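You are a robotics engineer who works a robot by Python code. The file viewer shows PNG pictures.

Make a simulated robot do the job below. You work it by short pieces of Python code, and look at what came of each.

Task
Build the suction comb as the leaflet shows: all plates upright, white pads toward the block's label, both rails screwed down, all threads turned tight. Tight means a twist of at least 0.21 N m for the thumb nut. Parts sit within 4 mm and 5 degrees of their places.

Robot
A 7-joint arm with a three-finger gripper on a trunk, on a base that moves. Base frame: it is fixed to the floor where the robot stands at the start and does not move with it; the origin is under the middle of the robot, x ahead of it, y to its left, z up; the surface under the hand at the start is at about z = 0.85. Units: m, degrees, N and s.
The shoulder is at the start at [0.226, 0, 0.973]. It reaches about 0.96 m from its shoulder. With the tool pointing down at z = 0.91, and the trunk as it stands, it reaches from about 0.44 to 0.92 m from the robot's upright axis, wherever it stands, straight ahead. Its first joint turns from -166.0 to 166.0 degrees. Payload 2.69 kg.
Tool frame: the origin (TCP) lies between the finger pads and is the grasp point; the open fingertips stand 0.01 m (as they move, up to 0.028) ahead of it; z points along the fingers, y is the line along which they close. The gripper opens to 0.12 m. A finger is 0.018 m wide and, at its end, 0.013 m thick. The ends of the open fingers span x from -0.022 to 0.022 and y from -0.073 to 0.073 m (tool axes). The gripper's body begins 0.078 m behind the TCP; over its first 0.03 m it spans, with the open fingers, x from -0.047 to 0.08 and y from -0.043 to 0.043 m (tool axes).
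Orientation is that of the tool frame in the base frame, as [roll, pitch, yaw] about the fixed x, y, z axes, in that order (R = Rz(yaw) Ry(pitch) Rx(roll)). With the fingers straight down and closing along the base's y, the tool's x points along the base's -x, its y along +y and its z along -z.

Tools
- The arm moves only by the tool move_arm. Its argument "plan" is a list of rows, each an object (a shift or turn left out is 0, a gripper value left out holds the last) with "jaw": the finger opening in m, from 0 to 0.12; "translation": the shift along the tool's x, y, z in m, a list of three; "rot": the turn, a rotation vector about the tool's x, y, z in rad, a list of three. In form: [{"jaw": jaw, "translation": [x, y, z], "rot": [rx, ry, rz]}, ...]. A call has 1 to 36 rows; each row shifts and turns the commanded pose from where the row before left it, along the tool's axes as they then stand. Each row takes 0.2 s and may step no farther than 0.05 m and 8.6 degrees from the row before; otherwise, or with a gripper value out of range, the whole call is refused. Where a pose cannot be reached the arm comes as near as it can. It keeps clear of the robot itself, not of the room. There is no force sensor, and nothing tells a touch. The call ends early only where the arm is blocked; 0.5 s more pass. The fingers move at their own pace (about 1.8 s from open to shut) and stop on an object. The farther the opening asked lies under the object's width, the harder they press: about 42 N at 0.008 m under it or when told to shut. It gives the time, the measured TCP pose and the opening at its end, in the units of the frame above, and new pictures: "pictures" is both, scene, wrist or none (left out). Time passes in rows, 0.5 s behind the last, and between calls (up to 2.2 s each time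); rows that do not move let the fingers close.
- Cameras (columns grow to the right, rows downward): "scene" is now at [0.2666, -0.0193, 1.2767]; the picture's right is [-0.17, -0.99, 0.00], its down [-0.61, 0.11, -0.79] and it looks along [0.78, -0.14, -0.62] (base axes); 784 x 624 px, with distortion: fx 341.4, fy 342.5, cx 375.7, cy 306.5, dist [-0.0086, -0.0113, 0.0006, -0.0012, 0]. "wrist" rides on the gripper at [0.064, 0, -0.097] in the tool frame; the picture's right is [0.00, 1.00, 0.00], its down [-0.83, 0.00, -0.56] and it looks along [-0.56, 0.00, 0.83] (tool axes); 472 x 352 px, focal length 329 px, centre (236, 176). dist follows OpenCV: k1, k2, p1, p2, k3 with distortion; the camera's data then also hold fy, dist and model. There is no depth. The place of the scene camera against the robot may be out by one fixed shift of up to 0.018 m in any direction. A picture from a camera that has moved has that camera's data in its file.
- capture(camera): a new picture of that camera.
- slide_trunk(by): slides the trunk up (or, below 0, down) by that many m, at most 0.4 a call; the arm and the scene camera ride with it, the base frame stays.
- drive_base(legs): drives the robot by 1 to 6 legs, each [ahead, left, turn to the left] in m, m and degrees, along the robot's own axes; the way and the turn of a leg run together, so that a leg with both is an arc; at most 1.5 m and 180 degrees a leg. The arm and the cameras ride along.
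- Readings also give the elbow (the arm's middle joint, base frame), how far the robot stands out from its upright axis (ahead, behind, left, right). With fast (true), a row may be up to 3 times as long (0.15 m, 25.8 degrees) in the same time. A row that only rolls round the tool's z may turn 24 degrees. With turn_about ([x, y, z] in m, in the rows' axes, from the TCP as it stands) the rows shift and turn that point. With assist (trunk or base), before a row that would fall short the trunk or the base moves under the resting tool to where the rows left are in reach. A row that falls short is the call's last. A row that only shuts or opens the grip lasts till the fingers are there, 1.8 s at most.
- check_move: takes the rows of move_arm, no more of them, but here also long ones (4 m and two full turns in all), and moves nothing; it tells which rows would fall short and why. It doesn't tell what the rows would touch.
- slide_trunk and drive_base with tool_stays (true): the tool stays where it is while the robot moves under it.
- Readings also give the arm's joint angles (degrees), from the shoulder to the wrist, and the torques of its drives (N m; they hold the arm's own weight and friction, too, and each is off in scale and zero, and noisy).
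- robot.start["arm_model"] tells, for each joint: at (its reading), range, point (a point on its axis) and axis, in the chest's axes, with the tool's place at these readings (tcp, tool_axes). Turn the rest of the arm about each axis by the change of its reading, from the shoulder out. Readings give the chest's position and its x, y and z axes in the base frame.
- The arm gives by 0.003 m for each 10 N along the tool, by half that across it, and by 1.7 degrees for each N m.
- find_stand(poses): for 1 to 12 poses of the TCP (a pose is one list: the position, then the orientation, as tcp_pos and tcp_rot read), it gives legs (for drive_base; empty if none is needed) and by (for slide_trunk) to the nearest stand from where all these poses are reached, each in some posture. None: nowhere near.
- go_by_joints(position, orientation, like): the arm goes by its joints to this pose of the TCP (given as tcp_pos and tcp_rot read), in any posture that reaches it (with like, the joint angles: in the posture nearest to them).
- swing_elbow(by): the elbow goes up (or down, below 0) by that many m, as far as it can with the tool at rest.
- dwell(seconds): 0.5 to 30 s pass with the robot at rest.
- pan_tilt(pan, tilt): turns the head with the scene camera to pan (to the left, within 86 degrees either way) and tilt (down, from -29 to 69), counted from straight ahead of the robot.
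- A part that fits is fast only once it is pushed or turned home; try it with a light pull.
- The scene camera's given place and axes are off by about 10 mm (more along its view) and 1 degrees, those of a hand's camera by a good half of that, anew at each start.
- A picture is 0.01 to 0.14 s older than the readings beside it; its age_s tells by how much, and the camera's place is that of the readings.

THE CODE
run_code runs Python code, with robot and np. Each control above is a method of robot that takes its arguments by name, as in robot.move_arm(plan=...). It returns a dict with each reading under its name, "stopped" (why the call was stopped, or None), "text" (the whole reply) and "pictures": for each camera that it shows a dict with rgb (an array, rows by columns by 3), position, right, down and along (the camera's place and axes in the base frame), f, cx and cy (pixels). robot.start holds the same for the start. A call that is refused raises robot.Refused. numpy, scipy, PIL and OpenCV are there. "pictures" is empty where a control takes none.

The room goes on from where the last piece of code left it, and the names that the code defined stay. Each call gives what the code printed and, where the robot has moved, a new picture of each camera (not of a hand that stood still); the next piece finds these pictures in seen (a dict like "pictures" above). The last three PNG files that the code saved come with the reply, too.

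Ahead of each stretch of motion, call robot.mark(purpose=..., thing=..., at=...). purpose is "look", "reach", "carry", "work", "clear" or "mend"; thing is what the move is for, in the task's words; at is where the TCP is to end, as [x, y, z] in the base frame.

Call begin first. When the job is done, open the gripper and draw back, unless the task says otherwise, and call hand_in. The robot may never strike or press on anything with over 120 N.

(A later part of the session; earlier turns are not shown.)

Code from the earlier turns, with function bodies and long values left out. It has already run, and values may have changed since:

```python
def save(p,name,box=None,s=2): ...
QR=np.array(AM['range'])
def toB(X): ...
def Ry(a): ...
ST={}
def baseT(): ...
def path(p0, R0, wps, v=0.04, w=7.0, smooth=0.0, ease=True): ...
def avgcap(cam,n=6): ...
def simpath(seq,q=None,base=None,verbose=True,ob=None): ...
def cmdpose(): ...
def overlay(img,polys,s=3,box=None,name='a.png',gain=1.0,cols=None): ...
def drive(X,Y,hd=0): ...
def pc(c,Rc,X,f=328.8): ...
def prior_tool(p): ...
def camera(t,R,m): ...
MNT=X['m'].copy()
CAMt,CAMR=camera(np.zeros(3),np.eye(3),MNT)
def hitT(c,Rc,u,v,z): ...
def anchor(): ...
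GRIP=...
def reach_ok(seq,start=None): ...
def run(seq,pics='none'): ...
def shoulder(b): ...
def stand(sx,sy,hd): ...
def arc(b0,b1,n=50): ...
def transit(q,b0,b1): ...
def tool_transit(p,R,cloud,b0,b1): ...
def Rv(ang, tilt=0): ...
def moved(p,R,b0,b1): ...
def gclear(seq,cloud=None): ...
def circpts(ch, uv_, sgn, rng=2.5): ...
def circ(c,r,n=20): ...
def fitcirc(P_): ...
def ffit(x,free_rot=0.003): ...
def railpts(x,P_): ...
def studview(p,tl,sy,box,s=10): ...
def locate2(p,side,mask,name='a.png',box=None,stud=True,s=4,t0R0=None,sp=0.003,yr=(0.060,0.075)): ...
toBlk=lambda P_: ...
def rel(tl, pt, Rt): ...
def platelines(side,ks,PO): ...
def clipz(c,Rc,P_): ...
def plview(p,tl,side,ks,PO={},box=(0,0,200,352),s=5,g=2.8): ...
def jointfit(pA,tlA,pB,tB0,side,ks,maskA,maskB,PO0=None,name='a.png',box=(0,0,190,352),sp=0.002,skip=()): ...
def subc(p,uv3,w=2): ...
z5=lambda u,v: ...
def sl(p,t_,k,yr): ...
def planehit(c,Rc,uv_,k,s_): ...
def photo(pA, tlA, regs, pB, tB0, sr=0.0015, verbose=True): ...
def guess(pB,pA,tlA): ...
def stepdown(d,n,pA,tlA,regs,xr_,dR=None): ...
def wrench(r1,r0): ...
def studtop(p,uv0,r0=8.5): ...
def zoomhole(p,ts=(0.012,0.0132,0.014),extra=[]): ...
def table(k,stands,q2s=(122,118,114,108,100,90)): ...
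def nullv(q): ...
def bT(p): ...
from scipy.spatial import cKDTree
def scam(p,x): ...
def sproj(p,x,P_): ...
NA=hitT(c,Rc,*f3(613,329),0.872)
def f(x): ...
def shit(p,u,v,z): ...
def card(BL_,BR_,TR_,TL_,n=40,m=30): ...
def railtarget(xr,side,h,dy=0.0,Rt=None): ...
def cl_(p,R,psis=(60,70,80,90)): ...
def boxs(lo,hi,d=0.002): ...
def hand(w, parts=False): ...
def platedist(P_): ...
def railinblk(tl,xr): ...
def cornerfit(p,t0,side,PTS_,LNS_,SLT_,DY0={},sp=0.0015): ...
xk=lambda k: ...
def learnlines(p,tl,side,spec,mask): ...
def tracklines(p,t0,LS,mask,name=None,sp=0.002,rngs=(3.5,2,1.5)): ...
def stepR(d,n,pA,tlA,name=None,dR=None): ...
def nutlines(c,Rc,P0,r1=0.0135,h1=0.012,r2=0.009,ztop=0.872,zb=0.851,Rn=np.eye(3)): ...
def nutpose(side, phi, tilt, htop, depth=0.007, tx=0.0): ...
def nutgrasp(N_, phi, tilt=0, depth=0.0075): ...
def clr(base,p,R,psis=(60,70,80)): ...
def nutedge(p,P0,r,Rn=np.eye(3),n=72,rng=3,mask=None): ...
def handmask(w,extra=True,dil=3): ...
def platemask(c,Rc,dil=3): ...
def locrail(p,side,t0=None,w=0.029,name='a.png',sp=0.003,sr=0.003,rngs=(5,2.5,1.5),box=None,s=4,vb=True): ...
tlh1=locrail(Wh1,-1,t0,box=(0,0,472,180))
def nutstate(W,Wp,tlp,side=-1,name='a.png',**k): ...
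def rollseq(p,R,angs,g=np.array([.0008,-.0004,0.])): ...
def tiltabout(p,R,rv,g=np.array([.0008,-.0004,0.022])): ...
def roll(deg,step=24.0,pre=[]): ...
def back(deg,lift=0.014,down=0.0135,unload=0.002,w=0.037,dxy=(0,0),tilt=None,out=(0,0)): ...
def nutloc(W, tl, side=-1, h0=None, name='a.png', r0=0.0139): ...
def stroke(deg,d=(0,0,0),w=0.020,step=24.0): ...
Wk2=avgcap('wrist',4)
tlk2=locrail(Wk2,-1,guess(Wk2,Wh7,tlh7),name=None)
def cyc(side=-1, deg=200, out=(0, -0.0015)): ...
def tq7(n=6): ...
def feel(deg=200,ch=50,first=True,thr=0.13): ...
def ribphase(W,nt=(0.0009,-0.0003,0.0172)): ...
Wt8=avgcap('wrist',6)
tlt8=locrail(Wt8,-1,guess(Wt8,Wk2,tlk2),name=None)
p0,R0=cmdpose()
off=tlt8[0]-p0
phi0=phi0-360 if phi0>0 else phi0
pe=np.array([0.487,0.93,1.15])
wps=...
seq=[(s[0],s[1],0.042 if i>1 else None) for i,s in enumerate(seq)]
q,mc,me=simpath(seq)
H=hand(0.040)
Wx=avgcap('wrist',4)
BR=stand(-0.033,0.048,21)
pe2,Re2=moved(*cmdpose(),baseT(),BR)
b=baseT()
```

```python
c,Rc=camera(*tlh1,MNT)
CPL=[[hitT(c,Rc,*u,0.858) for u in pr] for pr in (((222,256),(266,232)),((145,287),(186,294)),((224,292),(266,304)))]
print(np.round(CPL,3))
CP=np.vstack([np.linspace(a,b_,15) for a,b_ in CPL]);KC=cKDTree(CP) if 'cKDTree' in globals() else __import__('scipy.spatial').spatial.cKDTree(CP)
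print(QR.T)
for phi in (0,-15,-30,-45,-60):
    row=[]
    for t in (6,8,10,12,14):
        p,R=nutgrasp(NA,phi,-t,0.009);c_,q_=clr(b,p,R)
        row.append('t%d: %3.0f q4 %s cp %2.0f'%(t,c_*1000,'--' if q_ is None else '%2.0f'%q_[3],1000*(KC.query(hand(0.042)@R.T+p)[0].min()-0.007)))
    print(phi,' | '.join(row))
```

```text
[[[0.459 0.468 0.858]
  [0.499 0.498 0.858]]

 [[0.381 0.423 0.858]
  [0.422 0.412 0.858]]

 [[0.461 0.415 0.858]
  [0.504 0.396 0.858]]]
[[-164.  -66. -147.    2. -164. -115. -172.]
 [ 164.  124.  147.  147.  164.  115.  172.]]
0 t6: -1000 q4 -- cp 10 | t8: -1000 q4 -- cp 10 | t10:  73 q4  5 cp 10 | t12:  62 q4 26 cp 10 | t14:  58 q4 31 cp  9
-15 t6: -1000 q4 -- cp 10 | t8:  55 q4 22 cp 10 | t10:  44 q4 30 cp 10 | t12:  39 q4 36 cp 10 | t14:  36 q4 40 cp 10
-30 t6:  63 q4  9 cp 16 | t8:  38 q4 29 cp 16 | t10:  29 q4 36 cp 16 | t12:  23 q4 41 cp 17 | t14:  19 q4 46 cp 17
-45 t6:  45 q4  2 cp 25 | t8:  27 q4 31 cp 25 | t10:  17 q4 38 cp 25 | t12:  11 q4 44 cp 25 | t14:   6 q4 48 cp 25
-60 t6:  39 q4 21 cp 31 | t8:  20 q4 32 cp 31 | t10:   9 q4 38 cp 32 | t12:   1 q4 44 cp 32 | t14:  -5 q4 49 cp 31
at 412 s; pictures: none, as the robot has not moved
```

```python
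pg,Rg=nutgrasp(NA,-6,-12,0.009);print(pg,clr(b,pg,Rg))
p0,R0=cmdpose();ph=pg-Rg[:,2]*0.04
def Rt_(phi,t): return Rv(phi)@Ry(np.radians(t))
for mid in ([0.515,0.32,1.04],[0.52,0.30,1.02],[0.53,0.33,1.01]):
    seq=path(p0,R0,[(np.array(mid),Rt_(-35,6)),(ph+[-0.003,-0.03,0.022],Rt_(-9,12)),(ph,Rg)],v=0.04,w=7.5,smooth=1.0)
    q,mc,me=simpath(seq,verbose=False);print(mid,len(seq),q.round(0),mc,me,gclear(seq))
simpath(seq+[(pg,Rg)]);print(reach_ok(seq+[(pg,Rg)]))
```

```text
[0.5487 0.4989 0.8884] (np.float64(0.051216451721372805), array([-27.8059, 101.6678, 107.6292,  30.8551,  79.9027,  86.2125, -65.4762]))
[0.515, 0.32, 1.04] 12 [-28. 103. 102.  31.  84.  91. -66.] 0.05534494269868076 1.4908954080822816e-05 0.13089320450661365
[0.52, 0.3, 1.02] 12 [-28. 103. 102.  31.  84.  90. -66.] 0.0555024095461919 1.619273892868323e-05 0.12863263586356427
[0.53, 0.33, 1.01] 12 [-28. 103. 102.  31.  84.  91. -66.] 0.05529893210725999 1.5644459701820374e-05 0.1293228788739184
0 [0.464 0.174 1.141] [-35. 122.  77.  72.  62. 110. -46.] err 0.0000 E [0.151 0.29  1.233] [0.198 0.172 0.198 0.191]
1 [0.476 0.202 1.118] [-37. 120.  79.  72.  64. 108. -49.] err 0.0000 E [0.149 0.3   1.224] [0.188 0.163 0.184 0.182]
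2 [0.487 0.229 1.095] [-38. 119.  81.  72.  67. 105. -52.] err 0.0000 E [0.148 0.308 1.214] [0.179 0.155 0.169 0.178]
3 [0.499 0.256 1.072] [-38. 117.  84.  70.  69. 102. -54.] err 0.0000 E [0.149 0.315 1.204] [0.17  0.147 0.153 0.179]
4 [0.511 0.284 1.049] [-38. 115.  86.  68.  71. 100. -57.] err 0.0000 E [0.152 0.319 1.193] [0.161 0.138 0.135 0.185]
5 [0.522 0.312 1.026] [-38. 114.  89.  66.  73.  98. -60.] err 0.0000 E [0.156 0.323 1.181] [0.151 0.129 0.118 0.196]
6 [0.53  0.342 1.006] [-37. 112.  92.  62.  76.  96. -63.] err 0.0000 E [0.161 0.325 1.171] [0.143 0.121 0.102 0.207]
7 [0.535 0.375 0.989] [-37. 111.  94.  59.  78.  94. -65.] err 0.0000 E [0.165 0.326 1.161] [0.135 0.114 0.087 0.195]
8 [0.539 0.409 0.973] [-36. 109.  96.  54.  80.  93. -68.] err 0.0000 E [0.172 0.324 1.151] [0.128 0.108 0.073 0.188]
9 [0.543 0.443 0.957] [-34. 107.  99.  47.  82.  92. -69.] err 0.0000 E [0.184 0.32  1.139] [0.12  0.101 0.062 0.185]
10 [0.546 0.475 0.939] [-30. 105. 101.  37.  84.  91. -68.] err 0.0000 E [0.201 0.31  1.122] [0.114 0.096 0.055 0.187]
11 [0.548 0.491 0.927] [-28. 103. 102.  31.  84.  91. -66.] err 0.0000 E [0.213 0.301 1.111] [0.114 0.097 0.056 0.189]
12 [0.549 0.499 0.888] [-28. 100. 102.  31.  85.  87. -66.] err 0.0000 E [0.213 0.306 1.092] [0.105 0.089 0.051 0.189]
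True
at 412 s; pictures: scene, wrist
```

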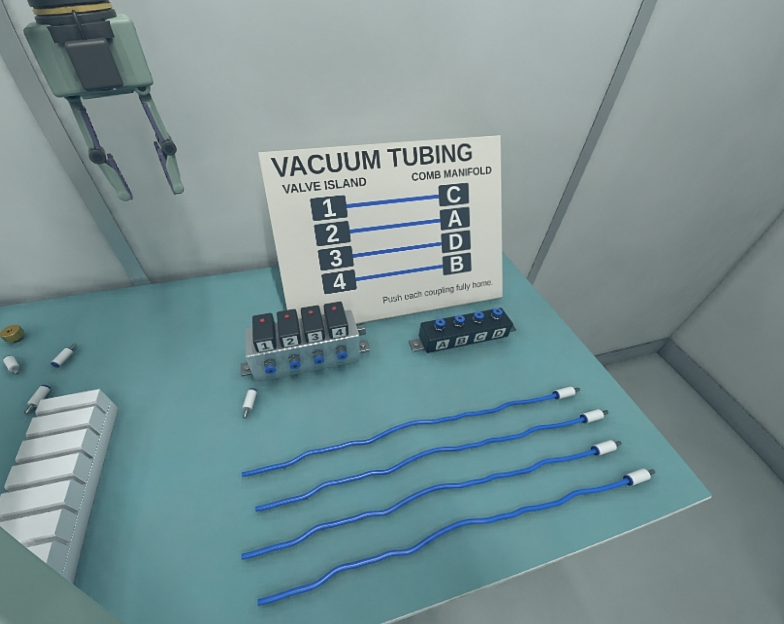

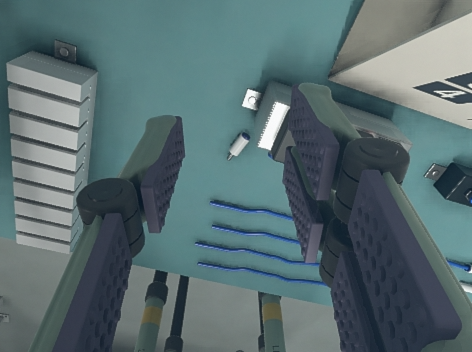

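```python
robot.mark(purpose='reach',thing='thumb nut',at=[float(x) for x in toB(pg)])
run(seq)
Wa1=avgcap('wrist',6);tla=prior_tool(Wa1);c,Rc=camera(*tla,MNT)
overlay(Wa1['rgb'],[pc(c,Rc,circ([NA[0],NA[1],0.872],0.0139)),pc(c,Rc,circ([NA[0],NA[1],0.858],0.0145)),pc(c,Rc,circ([NA[0],NA[1],0.851],0.009))],4,None,'w.png',1.3);print(tla)
```

```text
t 414.5 stop None | p [0.5482 0.4878 0.928 ] z [ 0.019  0.207 -0.978] y [ 0.994 -0.105 -0.003] w 0.0418 
 q [-28.9, 103.6, 101.6, 33.5, 84.1, 90.7, -67.4] tq [0.18, 26.38, -5.12, -2.18, 0.34, -0.13, -0.02] elb [0.211 0.308 1.119] base [-0.2592 -0.0157 20.2301] chest z 1.0383
 err mm [ 0.5 -2.8  0.5] deg [ 0.02  0.19 -0.03] rows 12 []
(array([0.5474, 0.4872, 0.9277]), array([[ 0.1029,  0.9945,  0.0185],
       [ 0.9728, -0.1045,  0.2068],
       [ 0.2075, -0.0033, -0.9782]]))
at 414 s; pictures: scene, wrist, w.png
```

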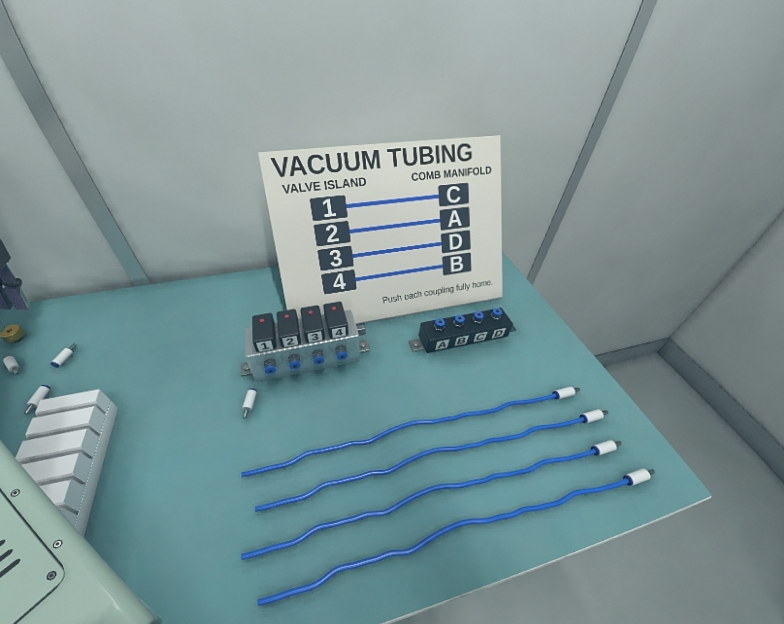

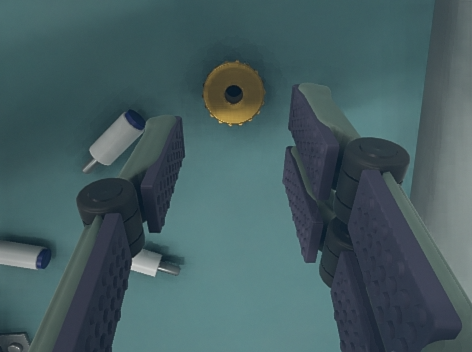

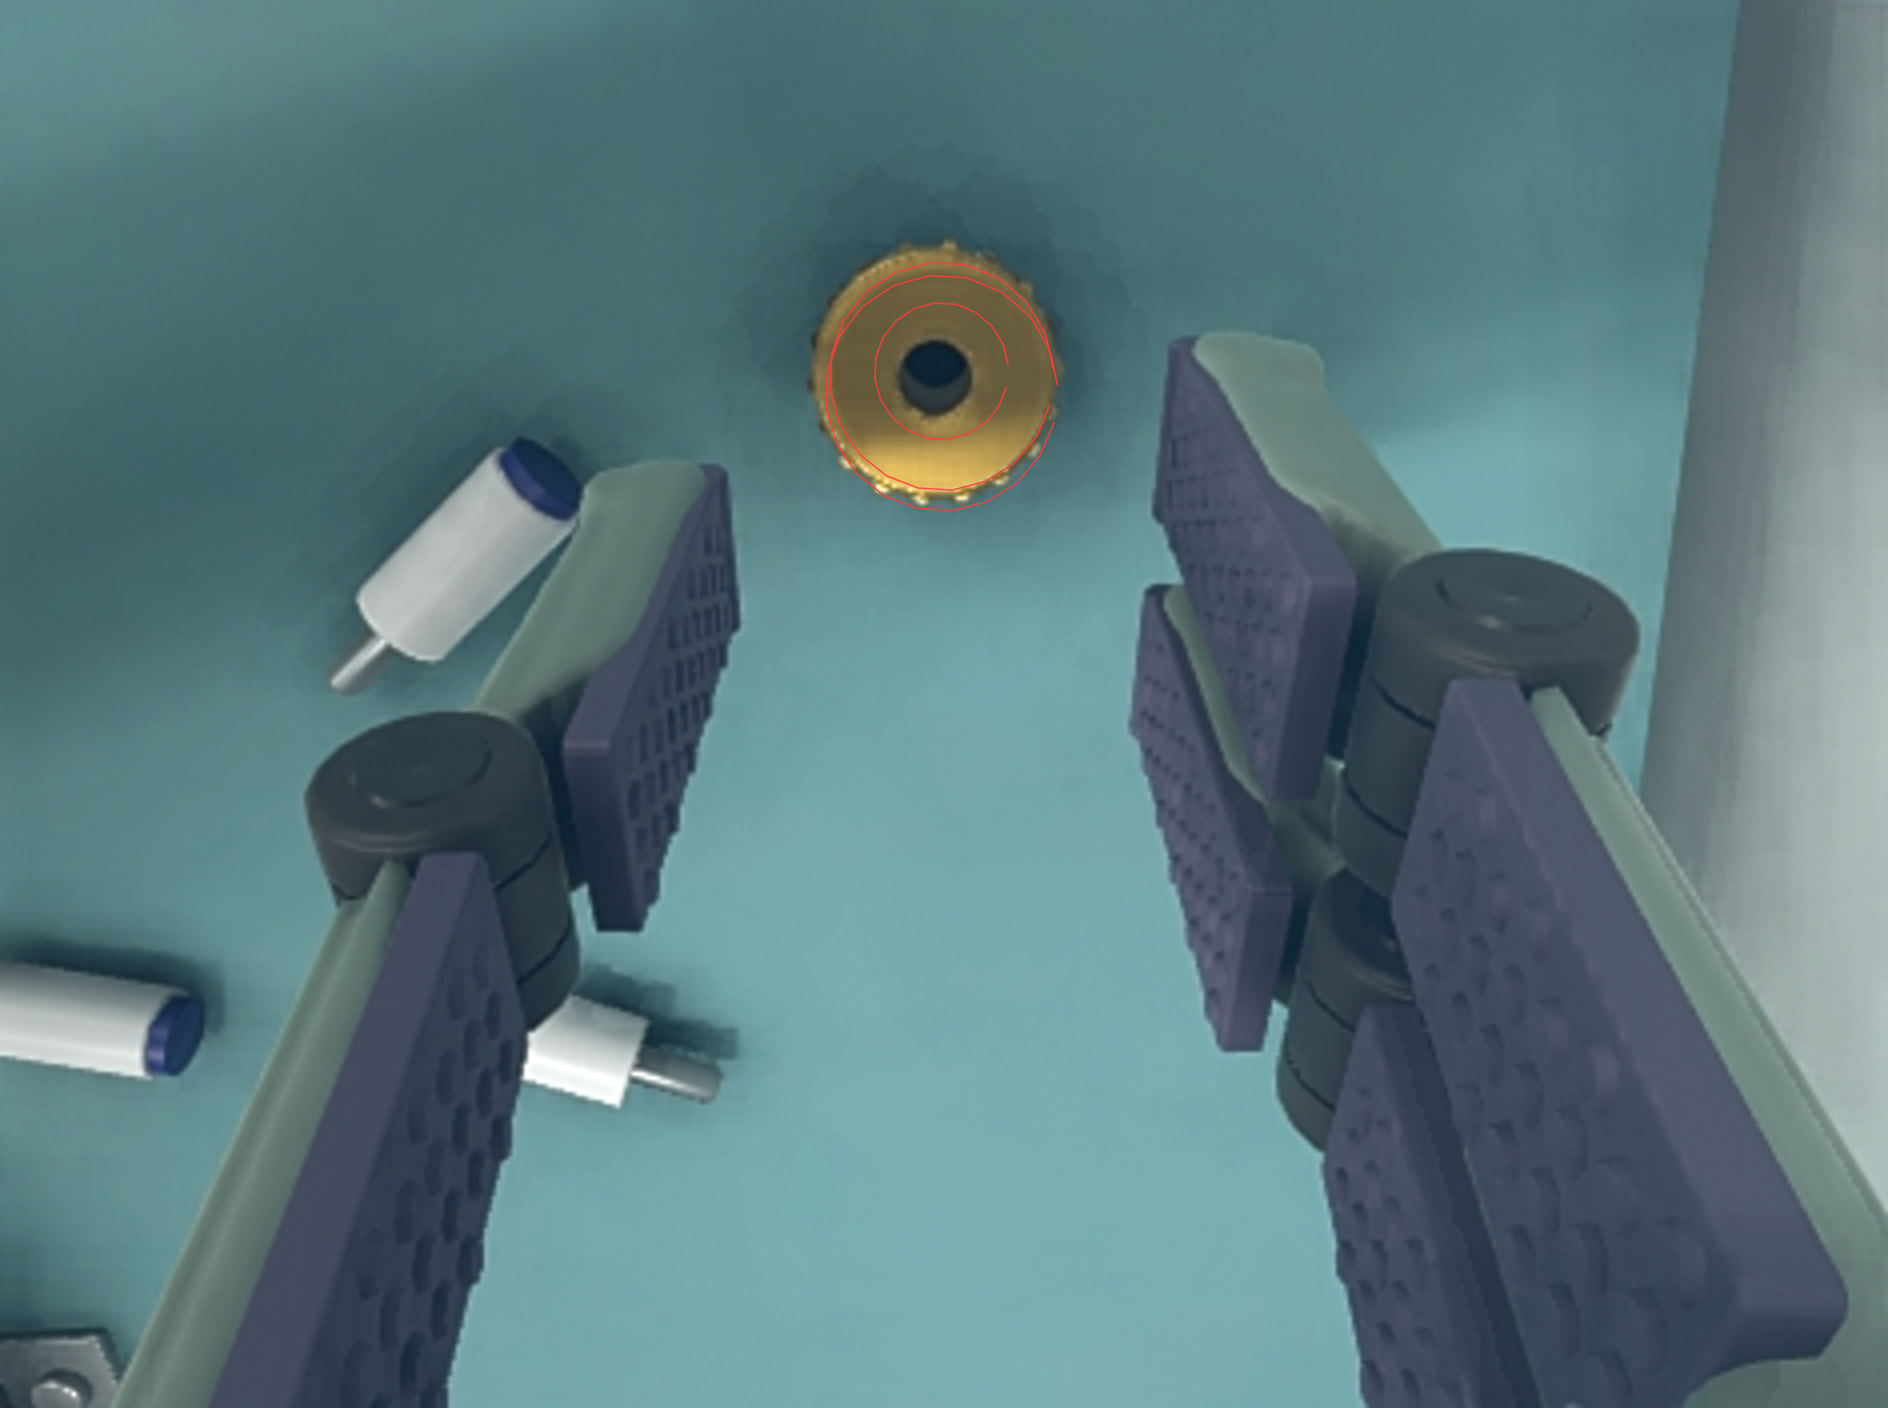

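```python
ch=Wa1['rgb'][...,0].astype(float)
N0=hitT(c,Rc,233.3,93.3,0.8725);u_=circpts(ch,pc(c,Rc,circ(N0,0.0142,72)),-1,2.5);P_=np.array([hitT(c,Rc,*u,0.8725) for u in u_]);cc,r_=fitcirc(P_);print(N0,cc,r_*2000)
uh=circpts(ch,pc(c,Rc,circ(N0,0.0042,36)),1,2.5);P_=np.array([hitT(c,Rc,*u,0.8725) for u in uh]);ch_,rh_=fitcirc(P_);print(ch_,rh_*2000)
NA2=(cc+ch_)/2
pg,Rg=nutgrasp(NA2,-6,-12,0.009);pg=pg+[0,0,0.0003]
pc_,Rc_=rel(tla,pg,Rg);p0,R0=cmdpose();print('shift',((pc_-p0)*1000).round(1))
seq=path(p0,R0,[(pc_-Rg[:,2]*0.018,Rc_),(pc_,Rc_)],v=0.015,smooth=0.5)
robot.mark(purpose='reach',thing='thumb nut',at=[float(x) for x in toB(pg)])
run(seq)
Wa2=avgcap('wrist',6);tla2=prior_tool(Wa2);c,Rc=camera(*tla2,MNT)
overlay(Wa2['rgb'],[pc(c,Rc,circ([NA2[0],NA2[1],0.8725],0.0139)),pc(c,Rc,circ([NA2[0],NA2[1],0.8585],0.0145)),pc(c,Rc,circ([NA2[0],NA2[1],0.8725],0.0042))],6,(110,50,360,230),'w.png',1.3);print(tla2,pg)
```

```text
[0.5483 0.5068 0.8725] [0.5483 0.5067] 28.84951520346221
[0.5482 0.5064] 8.708283199567806
shift [  0.7  14.1 -39. ]
t 415.8 stop None | p [0.5497 0.5035 0.8893] z [ 0.029  0.206 -0.978] y [ 0.994 -0.105  0.007] w 0.0418 
 q [-29.1, 100.4, 102.3, 31.9, 85.0, 87.2, -65.9] tq [0.07, 26.94, -5.25, -2.31, 0.27, -0.19, -0.05] elb [0.21  0.312 1.093] base [-0.2592 -0.0157 20.2301] chest z 1.0383
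 err mm [ 1.2 -1.2  0.8] deg [-0.04 -0.2  -0.05] rows 4 []
(array([0.5488, 0.5035, 0.8891]), array([[ 0.1023,  0.9944,  0.0282],
       [ 0.9728, -0.1059,  0.2062],
       [ 0.208 ,  0.0064, -0.9781]])) [0.5481 0.5013 0.8887]
at 416 s; pictures: scene, wrist, w.png
```

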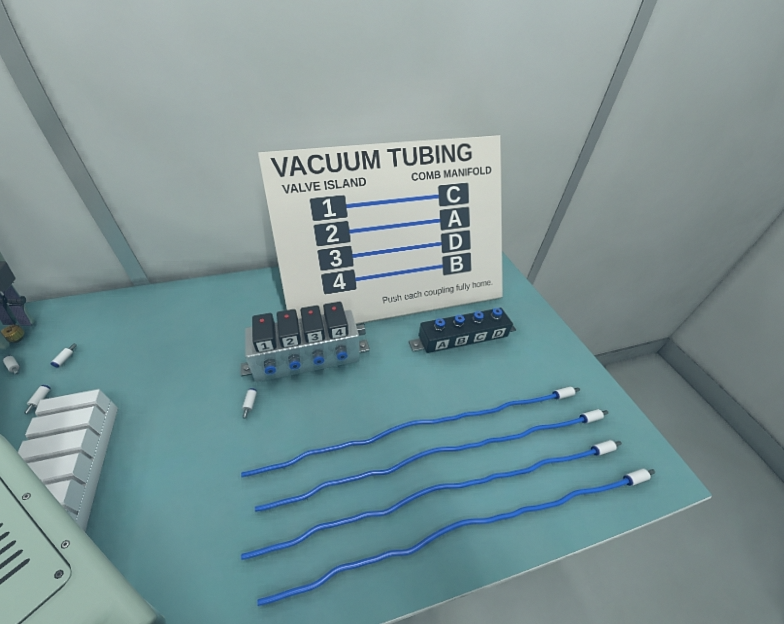

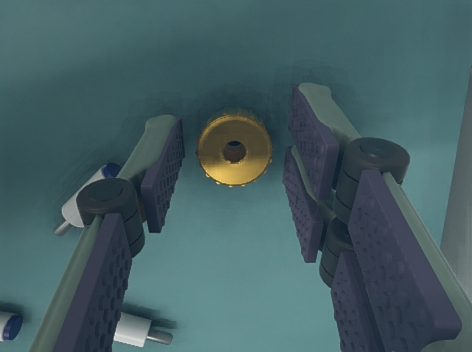

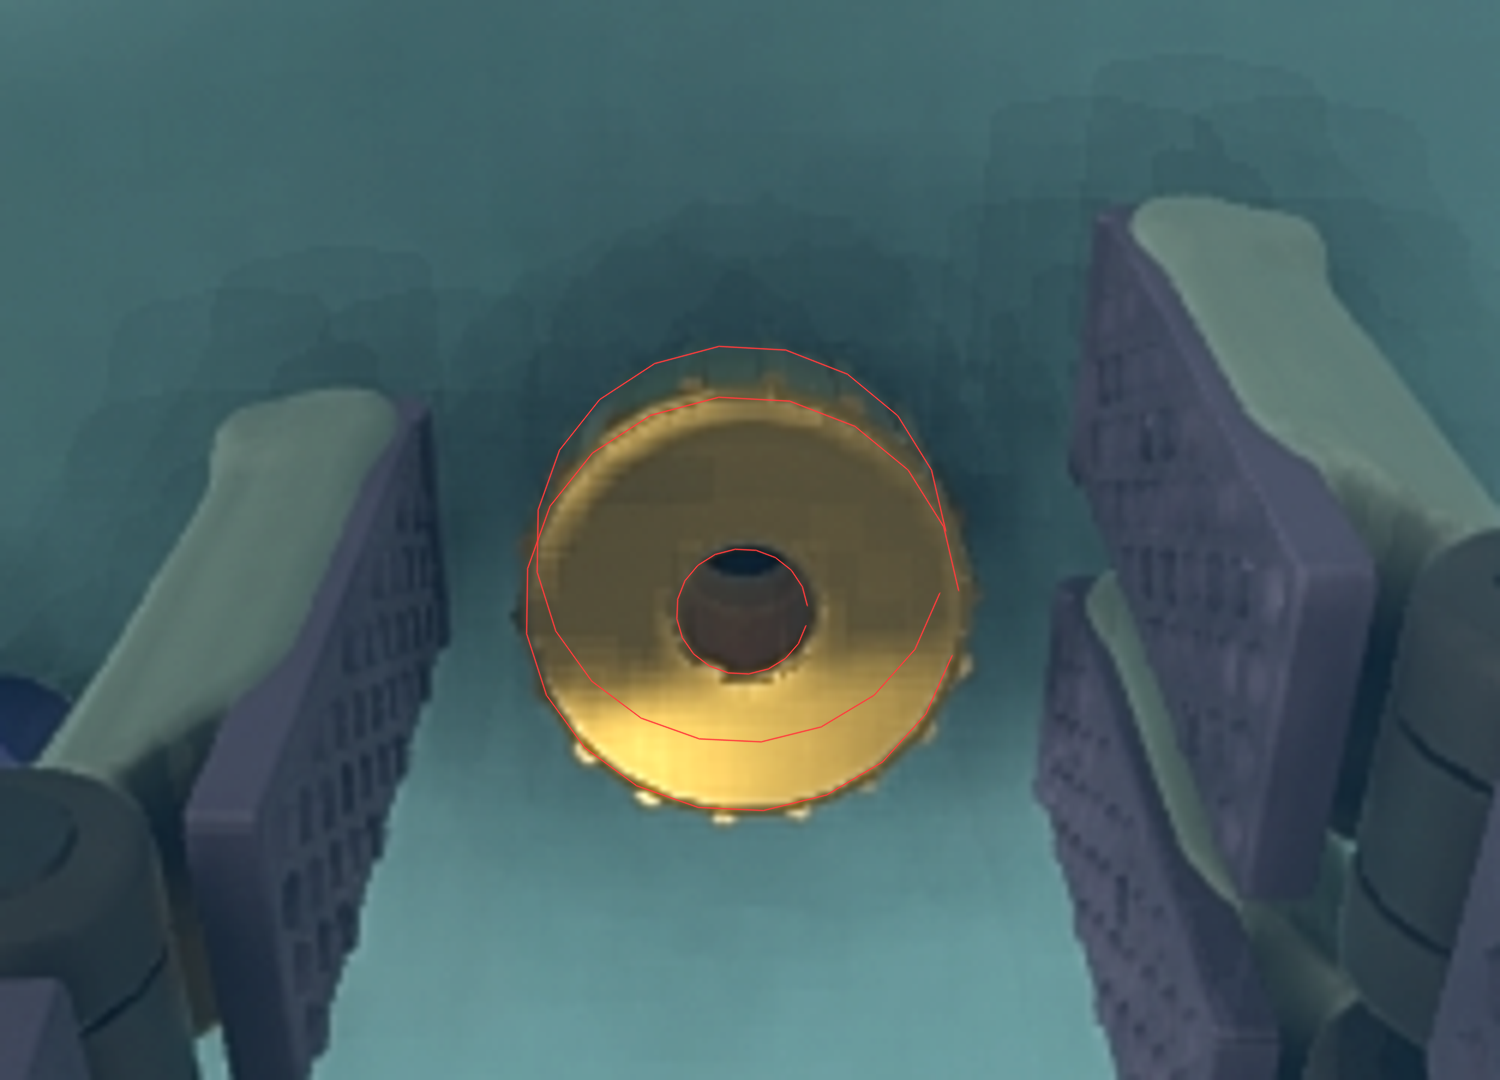

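```python
p0,R0=cmdpose()
run([(p0+[0,-0.0022,0],R0,0.036),(p0+[0,-0.0022,0],R0,0.020)])
Wa3=avgcap('wrist',6);tla3=prior_tool(Wa3);print(tla3);save(Wa3,'w.png',box=(160,80,310,210),s=9)
```

```text
t 416.6 stop None | p [0.5474 0.5013 0.8889] z [ 0.029  0.206 -0.978] y [ 0.994 -0.105  0.007] w 0.0294 
 q [-29.4, 100.5, 102.3, 32.7, 84.9, 87.1, -66.5] tq [0.66, 26.05, -5.4, -2.5, 0.2, -0.12, 0.0] elb [0.212 0.311 1.096] base [-0.2592 -0.0157 20.2301] chest z 1.0383
 err mm [-1.1 -1.1  0.4] deg [-0.04 -0.2  -0.05] rows 2 []
(array([0.5475, 0.502 , 0.8891]), array([[ 0.1021,  0.9944,  0.0283],
       [ 0.9727, -0.1057,  0.2067],
       [ 0.2085,  0.0064, -0.978 ]]))
at 417 s; pictures: scene, wrist, w.png
```

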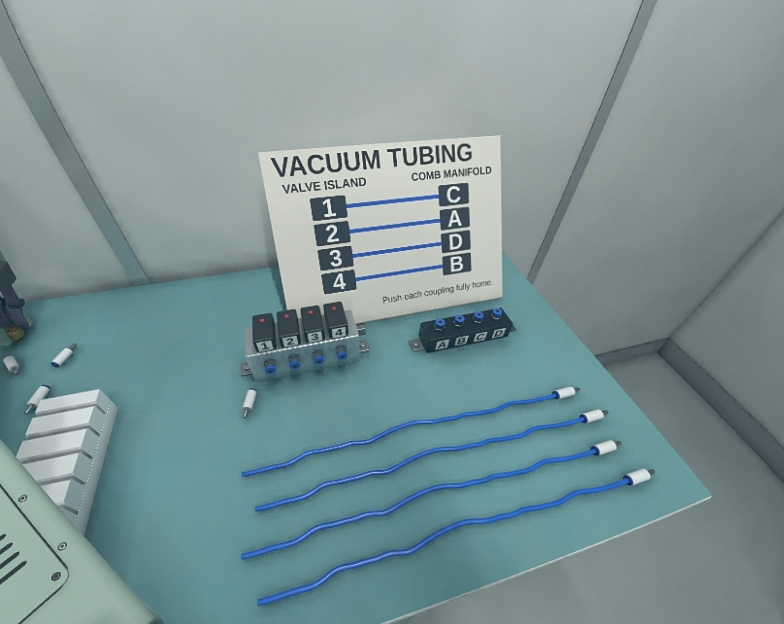

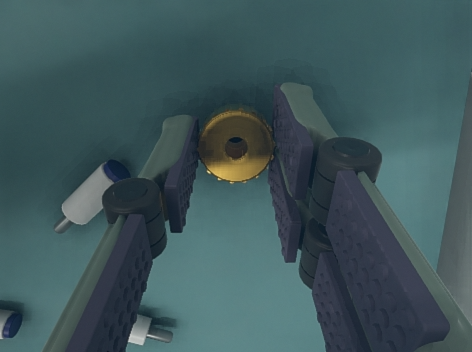

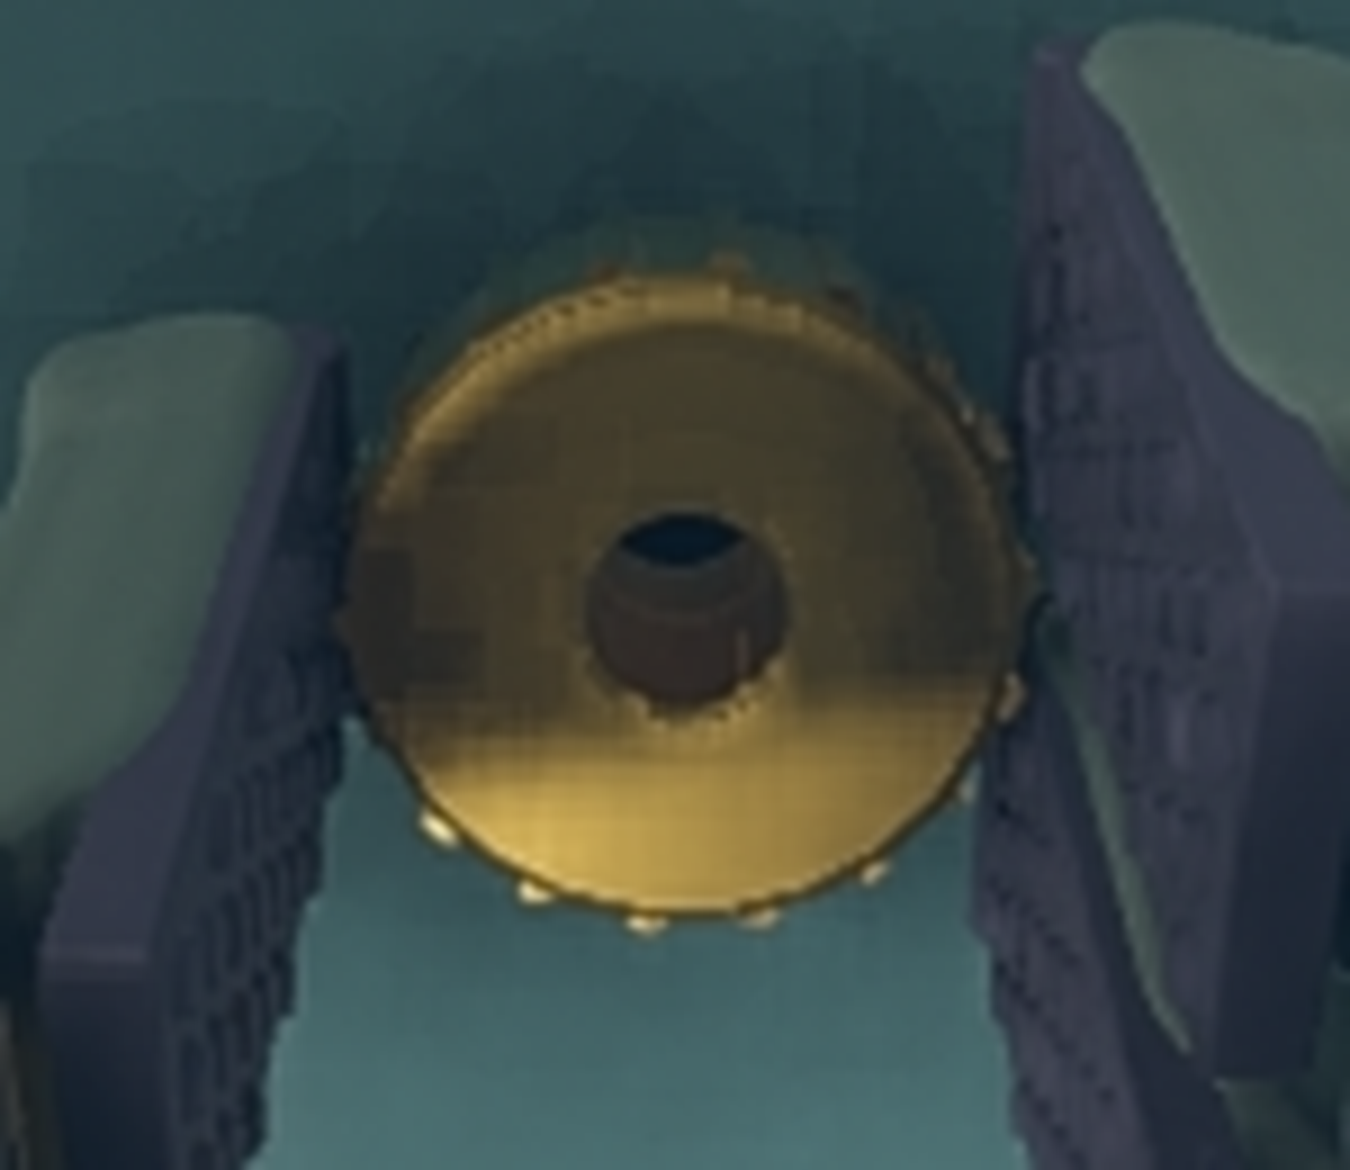

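```python
def bore(W,tl,ztop,u_top,u_bot):
    c,Rc=camera(*tl,MNT);A=hitT(c,Rc,*u_top,ztop);zs=np.arange(0.015,0.030,0.0001)
    d=[np.linalg.norm(hitT(c,Rc,*u_bot,ztop-z)[:2]-A[:2]) for z in zs];return zs[np.argmin(d)],min(d)
for W,x0 in ((Wa2,234),(Wa3,235.5),(Wa1,233.5)):
    g=W['rgb'].astype(float);xs=int(x0);v0={234:138,235.5:134,233.5:82}[x0]
    print(v0,[int(v) for v in g[v0:v0+30,xs-1:xs+2,0].mean(1)])
p0,R0=cmdpose();pe=np.array([0.48,0.19,1.15]);B5=[-0.246,1.000,0]
seq=path(p0,R0,[(p0-R0[:,2]*0.04,R0),(np.array([0.535,0.37,1.01]),Rt_(-36,12)),(pe,Rt_(-92,12))],v=0.04,w=7.5,smooth=1.0)
q,mc,me=simpath(seq);print(gclear(seq),transit(q,baseT(),B5).round(3),tool_transit(pe,seq[-1][1],GRIP,baseT(),B5),moved(pe,seq[-1][1],baseT(),B5))
for bb in ([-0.246,1.0,0],[-0.26,1.0,0],[-0.26,1.015,0],[-0.25,0.98,0],[-0.27,0.98,0],[-0.27,1.0,0],[-0.27,0.96,0],[-0.25,0.96,0],[-0.25,1.03,0]):
    pl,Rl=nutpose(1,180,12,0.042);pl2,Rl2=nutpose(1,205,1,0.036)
    print(bb,round(float(clr(bb,pl,Rl)[0]),3),round(float(clr(bb,pl2,Rl2,(70,80,90))[0]),3),clr(bb,pl,Rl)[1].round(0),clr(bb,pl2,Rl2)[1].round(0))
```

```text
138 [68, 65, 60, 21, 10, 10, 9, 15, 40, 43, 44, 44, 45, 49, 51, 50, 49, 48, 49, 49, 49, 49, 48, 49, 73, 102, 172, 175, 175, 174]
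134 [62, 63, 63, 22, 9, 9, 8, 8, 15, 42, 42, 42, 42, 43, 51, 49, 46, 46, 46, 48, 47, 48, 47, 45, 57, 80, 110, 136, 143, 142]
82 [78, 78, 78, 30, 11, 11, 10, 9, 9, 9, 9, 9, 10, 9, 14, 32, 33, 36, 36, 34, 34, 46, 86, 109, 122, 124, 121, 116, 123, 133]
0 [0.548 0.499 0.907] [-28. 101. 102.  30.  85.  89. -65.] err 0.0000 E [0.213 0.303 1.101] [0.109 0.093 0.052 0.188]
1 [0.546 0.478 0.935] [-31. 105. 101.  39.  84.  90. -66.] err 0.0000 E [0.197 0.314 1.121] [0.112 0.094 0.05  0.184]
2 [0.543 0.451 0.956] [-35. 107.  99.  48.  82.  90. -65.] err 0.0000 E [0.179 0.324 1.139] [0.12  0.1   0.057 0.181]
3 [0.54  0.421 0.976] [-37. 110.  97.  55.  81.  91. -63.] err 0.0000 E [0.165 0.329 1.154] [0.13  0.11  0.07  0.181]
4 [0.537 0.392 0.996] [-39. 112.  94.  61.  79.  91. -61.] err 0.0000 E [0.155 0.331 1.167] [0.141 0.12  0.086 0.187]
5 [0.532 0.364 1.015] [-40. 114.  92.  65.  78.  92. -57.] err 0.0000 E [0.146 0.331 1.179] [0.152 0.13  0.102 0.195]
6 [0.526 0.34  1.033] [-41. 115.  89.  69.  76.  92. -53.] err 0.0000 E [0.138 0.332 1.189] [0.161 0.139 0.117 0.203]
7 [0.519 0.317 1.051] [-42. 116.  87.  72.  75.  93. -49.] err 0.0000 E [0.13  0.332 1.197] [0.171 0.147 0.131 0.208]
8 [0.512 0.294 1.069] [-43. 117.  84.  74.  73.  94. -44.] err 0.0000 E [0.125 0.33  1.205] [0.178 0.154 0.145 0.203]
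9 [0.505 0.271 1.087] [-44. 118.  81.  76.  72.  95. -40.] err 0.0000 E [0.122 0.328 1.212] [0.185 0.161 0.159 0.201]
10 [0.498 0.248 1.105] [-44. 119.  79.  77.  70.  96. -35.] err 0.0000 E [0.12  0.325 1.218] [0.191 0.166 0.171 0.202]
11 [0.491 0.225 1.123] [-43. 120.  76.  78.  68.  98. -30.] err 0.0000 E [0.12  0.321 1.224] [0.196 0.17  0.183 0.205]
12 [0.484 0.202 1.141] [-42. 121.  73.  78.  67.  99. -26.] err 0.0000 E [0.122 0.316 1.23 ] [0.2   0.174 0.192 0.211]
13 [0.48 0.19 1.15] [-42. 121.  72.  78.  66. 100. -23.] err 0.0000 E [0.123 0.313 1.232] [0.201 0.176 0.197 0.214]
0.1286833764508002 [0.095 0.069 0.095 0.184] 0.1209256024756398 (array([0.5187, 0.9374, 1.15  ]), array([[ 0.9054, -0.3783,  0.1925],
       [-0.3701, -0.9257, -0.0787],
       [ 0.2079,  0.    , -0.9781]]))
[-0.246, 1.0, 0] 0.143 0.129 [-39. 115.  91.  98.  59.  75.  34.] [-32. 115.  92.  96.  65.  85.   4.]
[-0.26, 1.0, 0] 0.141 0.124 [-38. 115.  92.  95.  59.  76.  35.] [-31. 114.  93.  93.  65.  85.   5.]
[-0.26, 1.015, 0] 0.143 0.126 [-36. 115.  92.  95.  59.  76.  34.] [-29. 114.  93.  91.  65.  85.   4.]
[-0.25, 0.98, 0] 0.14 0.124 [-42. 115.  91.  98.  58.  76.  36.] [-35. 115.  92.  96.  65.  85.   6.]
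[-0.27, 0.98, 0] 0.134 0.116 [-39. 114.  93.  94.  58.  77.  38.] [-33. 114.  93.  92.  65.  85.   8.]
[-0.27, 1.0, 0] 0.138 0.12 [-37. 114.  93.  93.  59.  76.  37.] [-30. 114.  94.  90.  65.  86.   7.]
[-0.27, 0.96, 0] 0.13 0.112 [-42. 115.  92.  95.  58.  77.  40.] [-36. 114.  93.  93.  65.  85.  10.]
[-0.25, 0.96, 0] 0.136 0.119 [-44. 115.  91.  99.  58.  76.  38.] [-38. 115.  92.  97.  65.  85.   7.]
[-0.25, 1.03, 0] 0.14 0.132 [-35. 115.  92.  96.  59.  75.  32.] [-28. 114.  93.  93.  65.  85.   2.]
at 417 s; pictures: none, as the robot has not moved
```

```python
for W,tl_,x0,vt,vb in ((Wa2,tla2,234,161.6,145.3),(Wa3,tla3,235.5,157.9,142.3)):
    c,Rc=camera(*tl_,MNT);A=hitT(c,Rc,x0,vt,0.8725);zs=np.arange(0.012,0.030,0.0001)
    print('bore length',zs[np.argmin([abs((hitT(c,Rc,x0,vb,0.8725-z)-A)[1]) for z in zs])])
robot.mark(purpose='carry',thing='thumb nut',at=[float(x) for x in toB(pe)])
run(seq)
Wa4=avgcap('wrist',6);save(Wa4,'w.png',box=(160,80,310,210),s=9)
BL=[-0.26,1.02,0];print(transit(ST['q'],baseT(),BL).round(3),tool_transit(*cmdpose(),GRIP,baseT(),BL))
Sa4=avgcap('scene',6);save(Sa4,'s.png',box=(80,130,220,240),s=9)
```

```text
bore length 0.02199999999999994
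bore length 0.021599999999999942
t 419.9 stop None | p [0.4815 0.1905 1.1523] z [ 0.211 -0.007 -0.977] y [-0.031 -1.    -0.   ] w 0.0294 
 q [-40.7, 119.5, 69.9, 77.9, 68.4, 102.3, -24.6] tq [0.01, 16.49, -8.91, -3.53, 0.12, -0.35, -0.06] elb [0.13  0.317 1.225] base [-0.2592 -0.0157 20.2301] chest z 1.0366
 err mm [1.5 0.5 2.3] deg [-0.01 -0.2   0.23] rows 14 []
[0.093 0.066 0.091 0.184] 0.1091344901134221
at 420 s; pictures: scene, wrist, w.png, s.png
```

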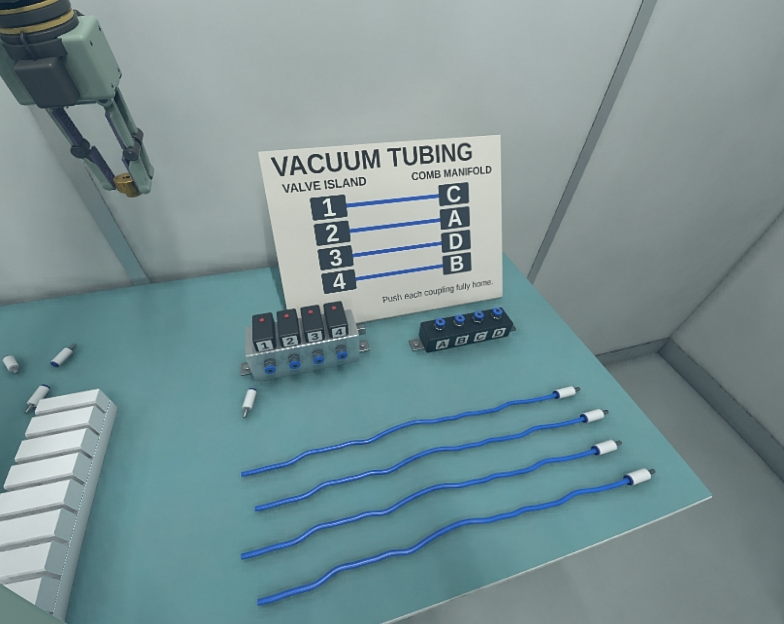

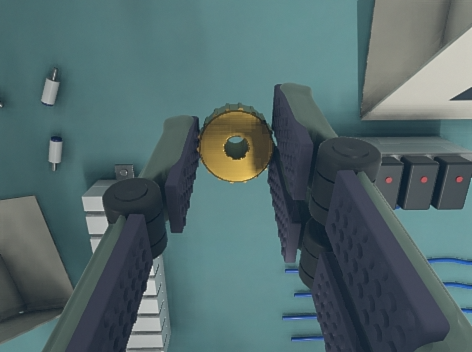

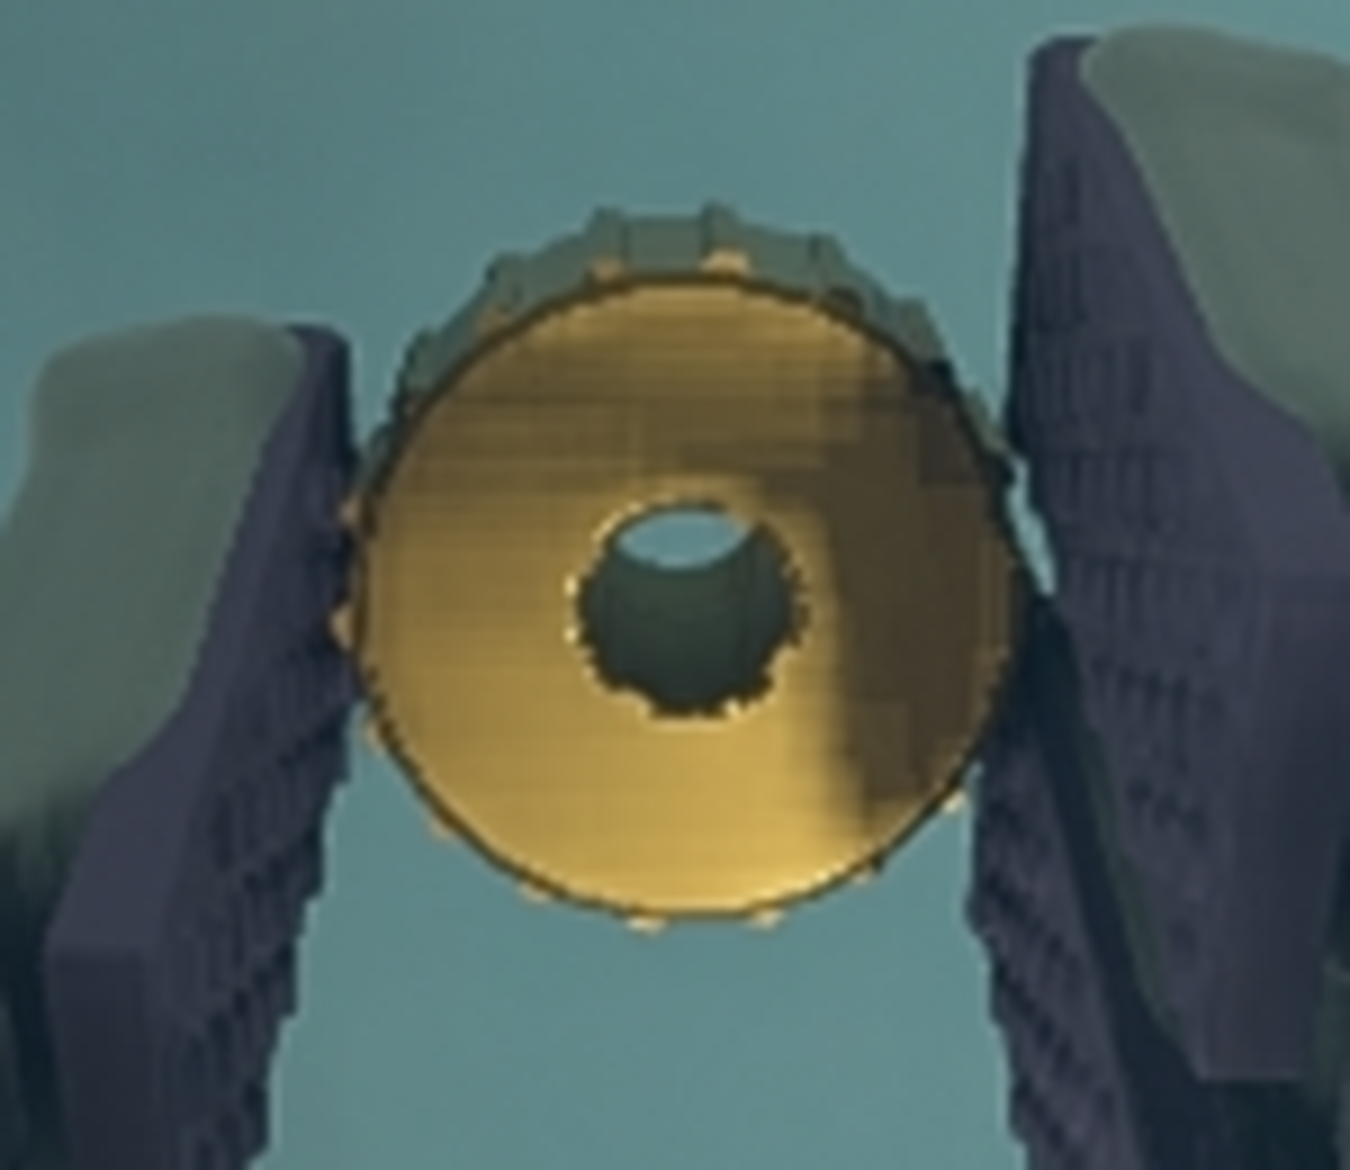

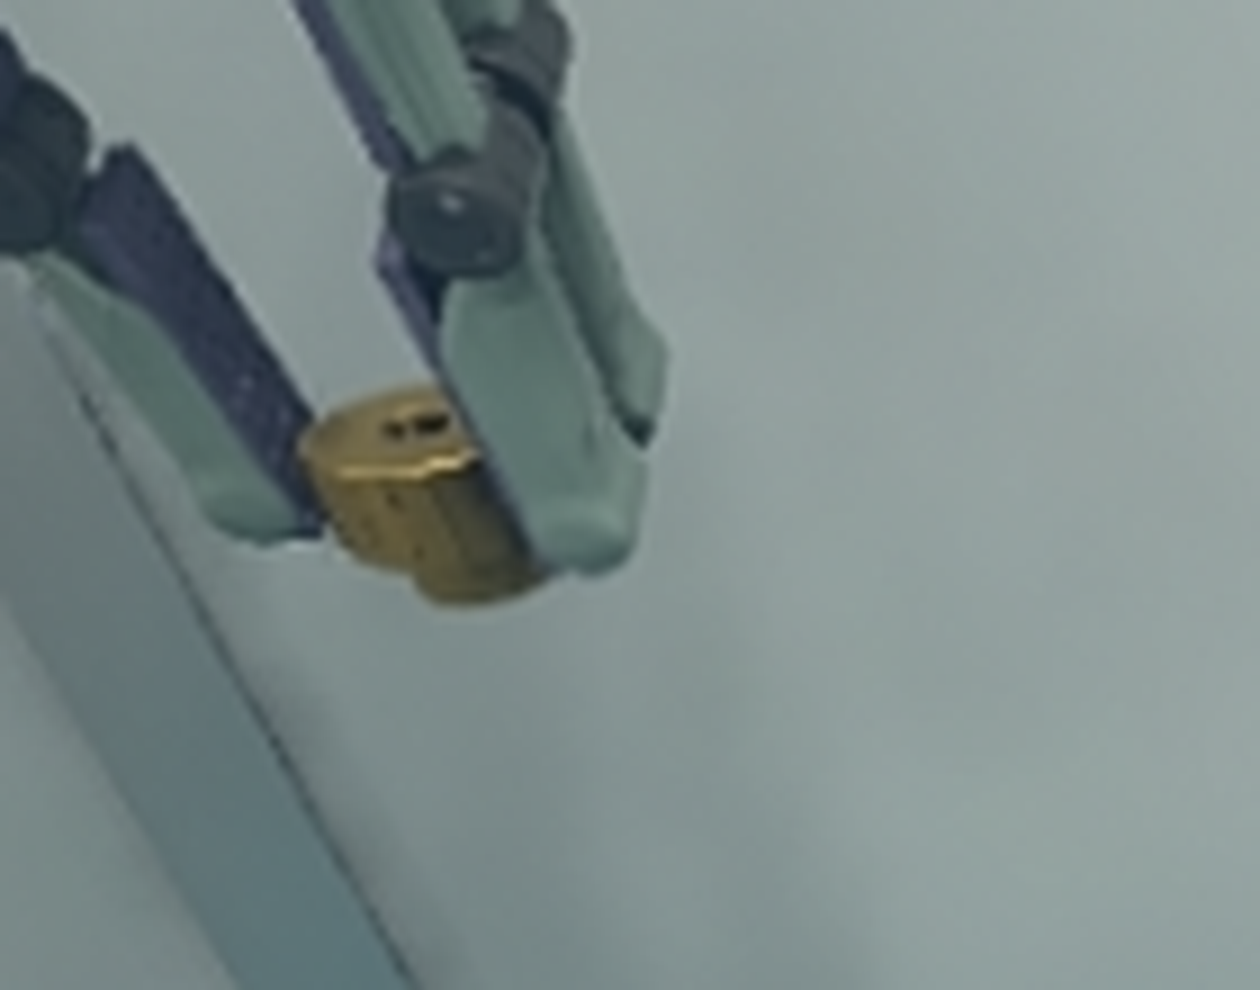

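```python
print(np.round(arc(baseT(),BL,6),3))
pe2,Re2=moved(*cmdpose(),baseT(),BL)
robot.mark(purpose='carry',thing='thumb nut',at=[float(x) for x in toB(pe2)])
drive(*BL);anchor();print(cmdpose());print(shoulder(baseT()))
# nut pose in the tool frame, from the picture taken while it still stood on the table
ax=tla3[1].T@np.array([0,0,-1.]);ztop=tla3[1].T@(np.array([0.5476,0.5067,0.8728])-tla3[0]);print(ax,ztop)
def nutinhand(W,P0,ax):
    e1=np.cross([0,1,0],ax);e1/=np.linalg.norm(e1);e2=np.cross(ax,e1);Rn=np.stack([e1,e2,ax],1)
    u_=circpts(W['rgb'][...,0].astype(float),pc(CAMt,CAMR,circ([0,0,0],0.0139,72)@Rn.T+P0),-1,2)
    d=(np.c_[(u_-[235.5,175.5])/328.8,np.ones(len(u_))]@CAMR.T)@Rn;o=(CAMt-P0)@Rn;P_=o+d*(-o[2]/d[:,2])[:,None];cc,r_=fitcirc(P_)
    for _ in range(3):
        e=np.abs(np.linalg.norm(P_[:,:2]-cc,axis=1)-r_);cc,r_=fitcirc(P_[e<max(0.00025,np.percentile(e,70))])
    return P0+Rn@np.r_[cc,0],r_,Rn
Wa5=avgcap('wrist',6)
for W in (Wa3,Wa4,Wa5):
    P_,r_,Rn=nutinhand(W,ztop,ax);print((P_*1000).round(2),round(r_*2000,2))
overlay(Wa5['rgb'],[pc(CAMt,CAMR,circ([0,0,z],r,40)@Rn.T+P_) for z,r in((0,.0139),(0,.0042),(.022,.0042),(.014,.0145))],9,(160,80,310,210),'w.png');
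```

```text
[[-0.259 -0.016 20.23 ]
 [-0.289  0.19  16.184]
 [-0.304  0.398 12.138]
 [-0.304  0.606  8.092]
 [-0.289  0.814  4.046]
 [-0.26   1.02   0.   ]]
t 428.2 stop None | p [0.5158 0.9295 1.1513] z [ 0.196 -0.079 -0.977] y [-0.383 -0.924 -0.002] w 0.0294 
 q [-40.7, 119.5, 69.8, 78.0, 68.4, 102.3, -24.8] tq [-0.15, 16.61, -9.13, -3.36, 0.05, -0.34, -0.01] elb [0.236 1.173 1.222] base [-0.2493  1.0054 -0.9699] chest z 1.0367
[]
 err mm [ 1.6 -0.4  1.3] deg [ 0.01 -0.22  0.65]
(array([0.5162, 0.9294, 1.1513]), array([[ 0.9028, -0.3831,  0.1957],
       [-0.3746, -0.9237, -0.0802],
       [ 0.2115, -0.0009, -0.9774]]))
[-0.0249  1.0016]
[-0.2085 -0.0064  0.978 ] [ 0.0012 -0.0005  0.0169]
[ 1.44 -0.29 16.95] 27.77
[ 1.26  0.03 16.91] 27.42
[ 1.32  0.09 16.92] 27.97
at 428 s; pictures: scene, wrist, w.png
```

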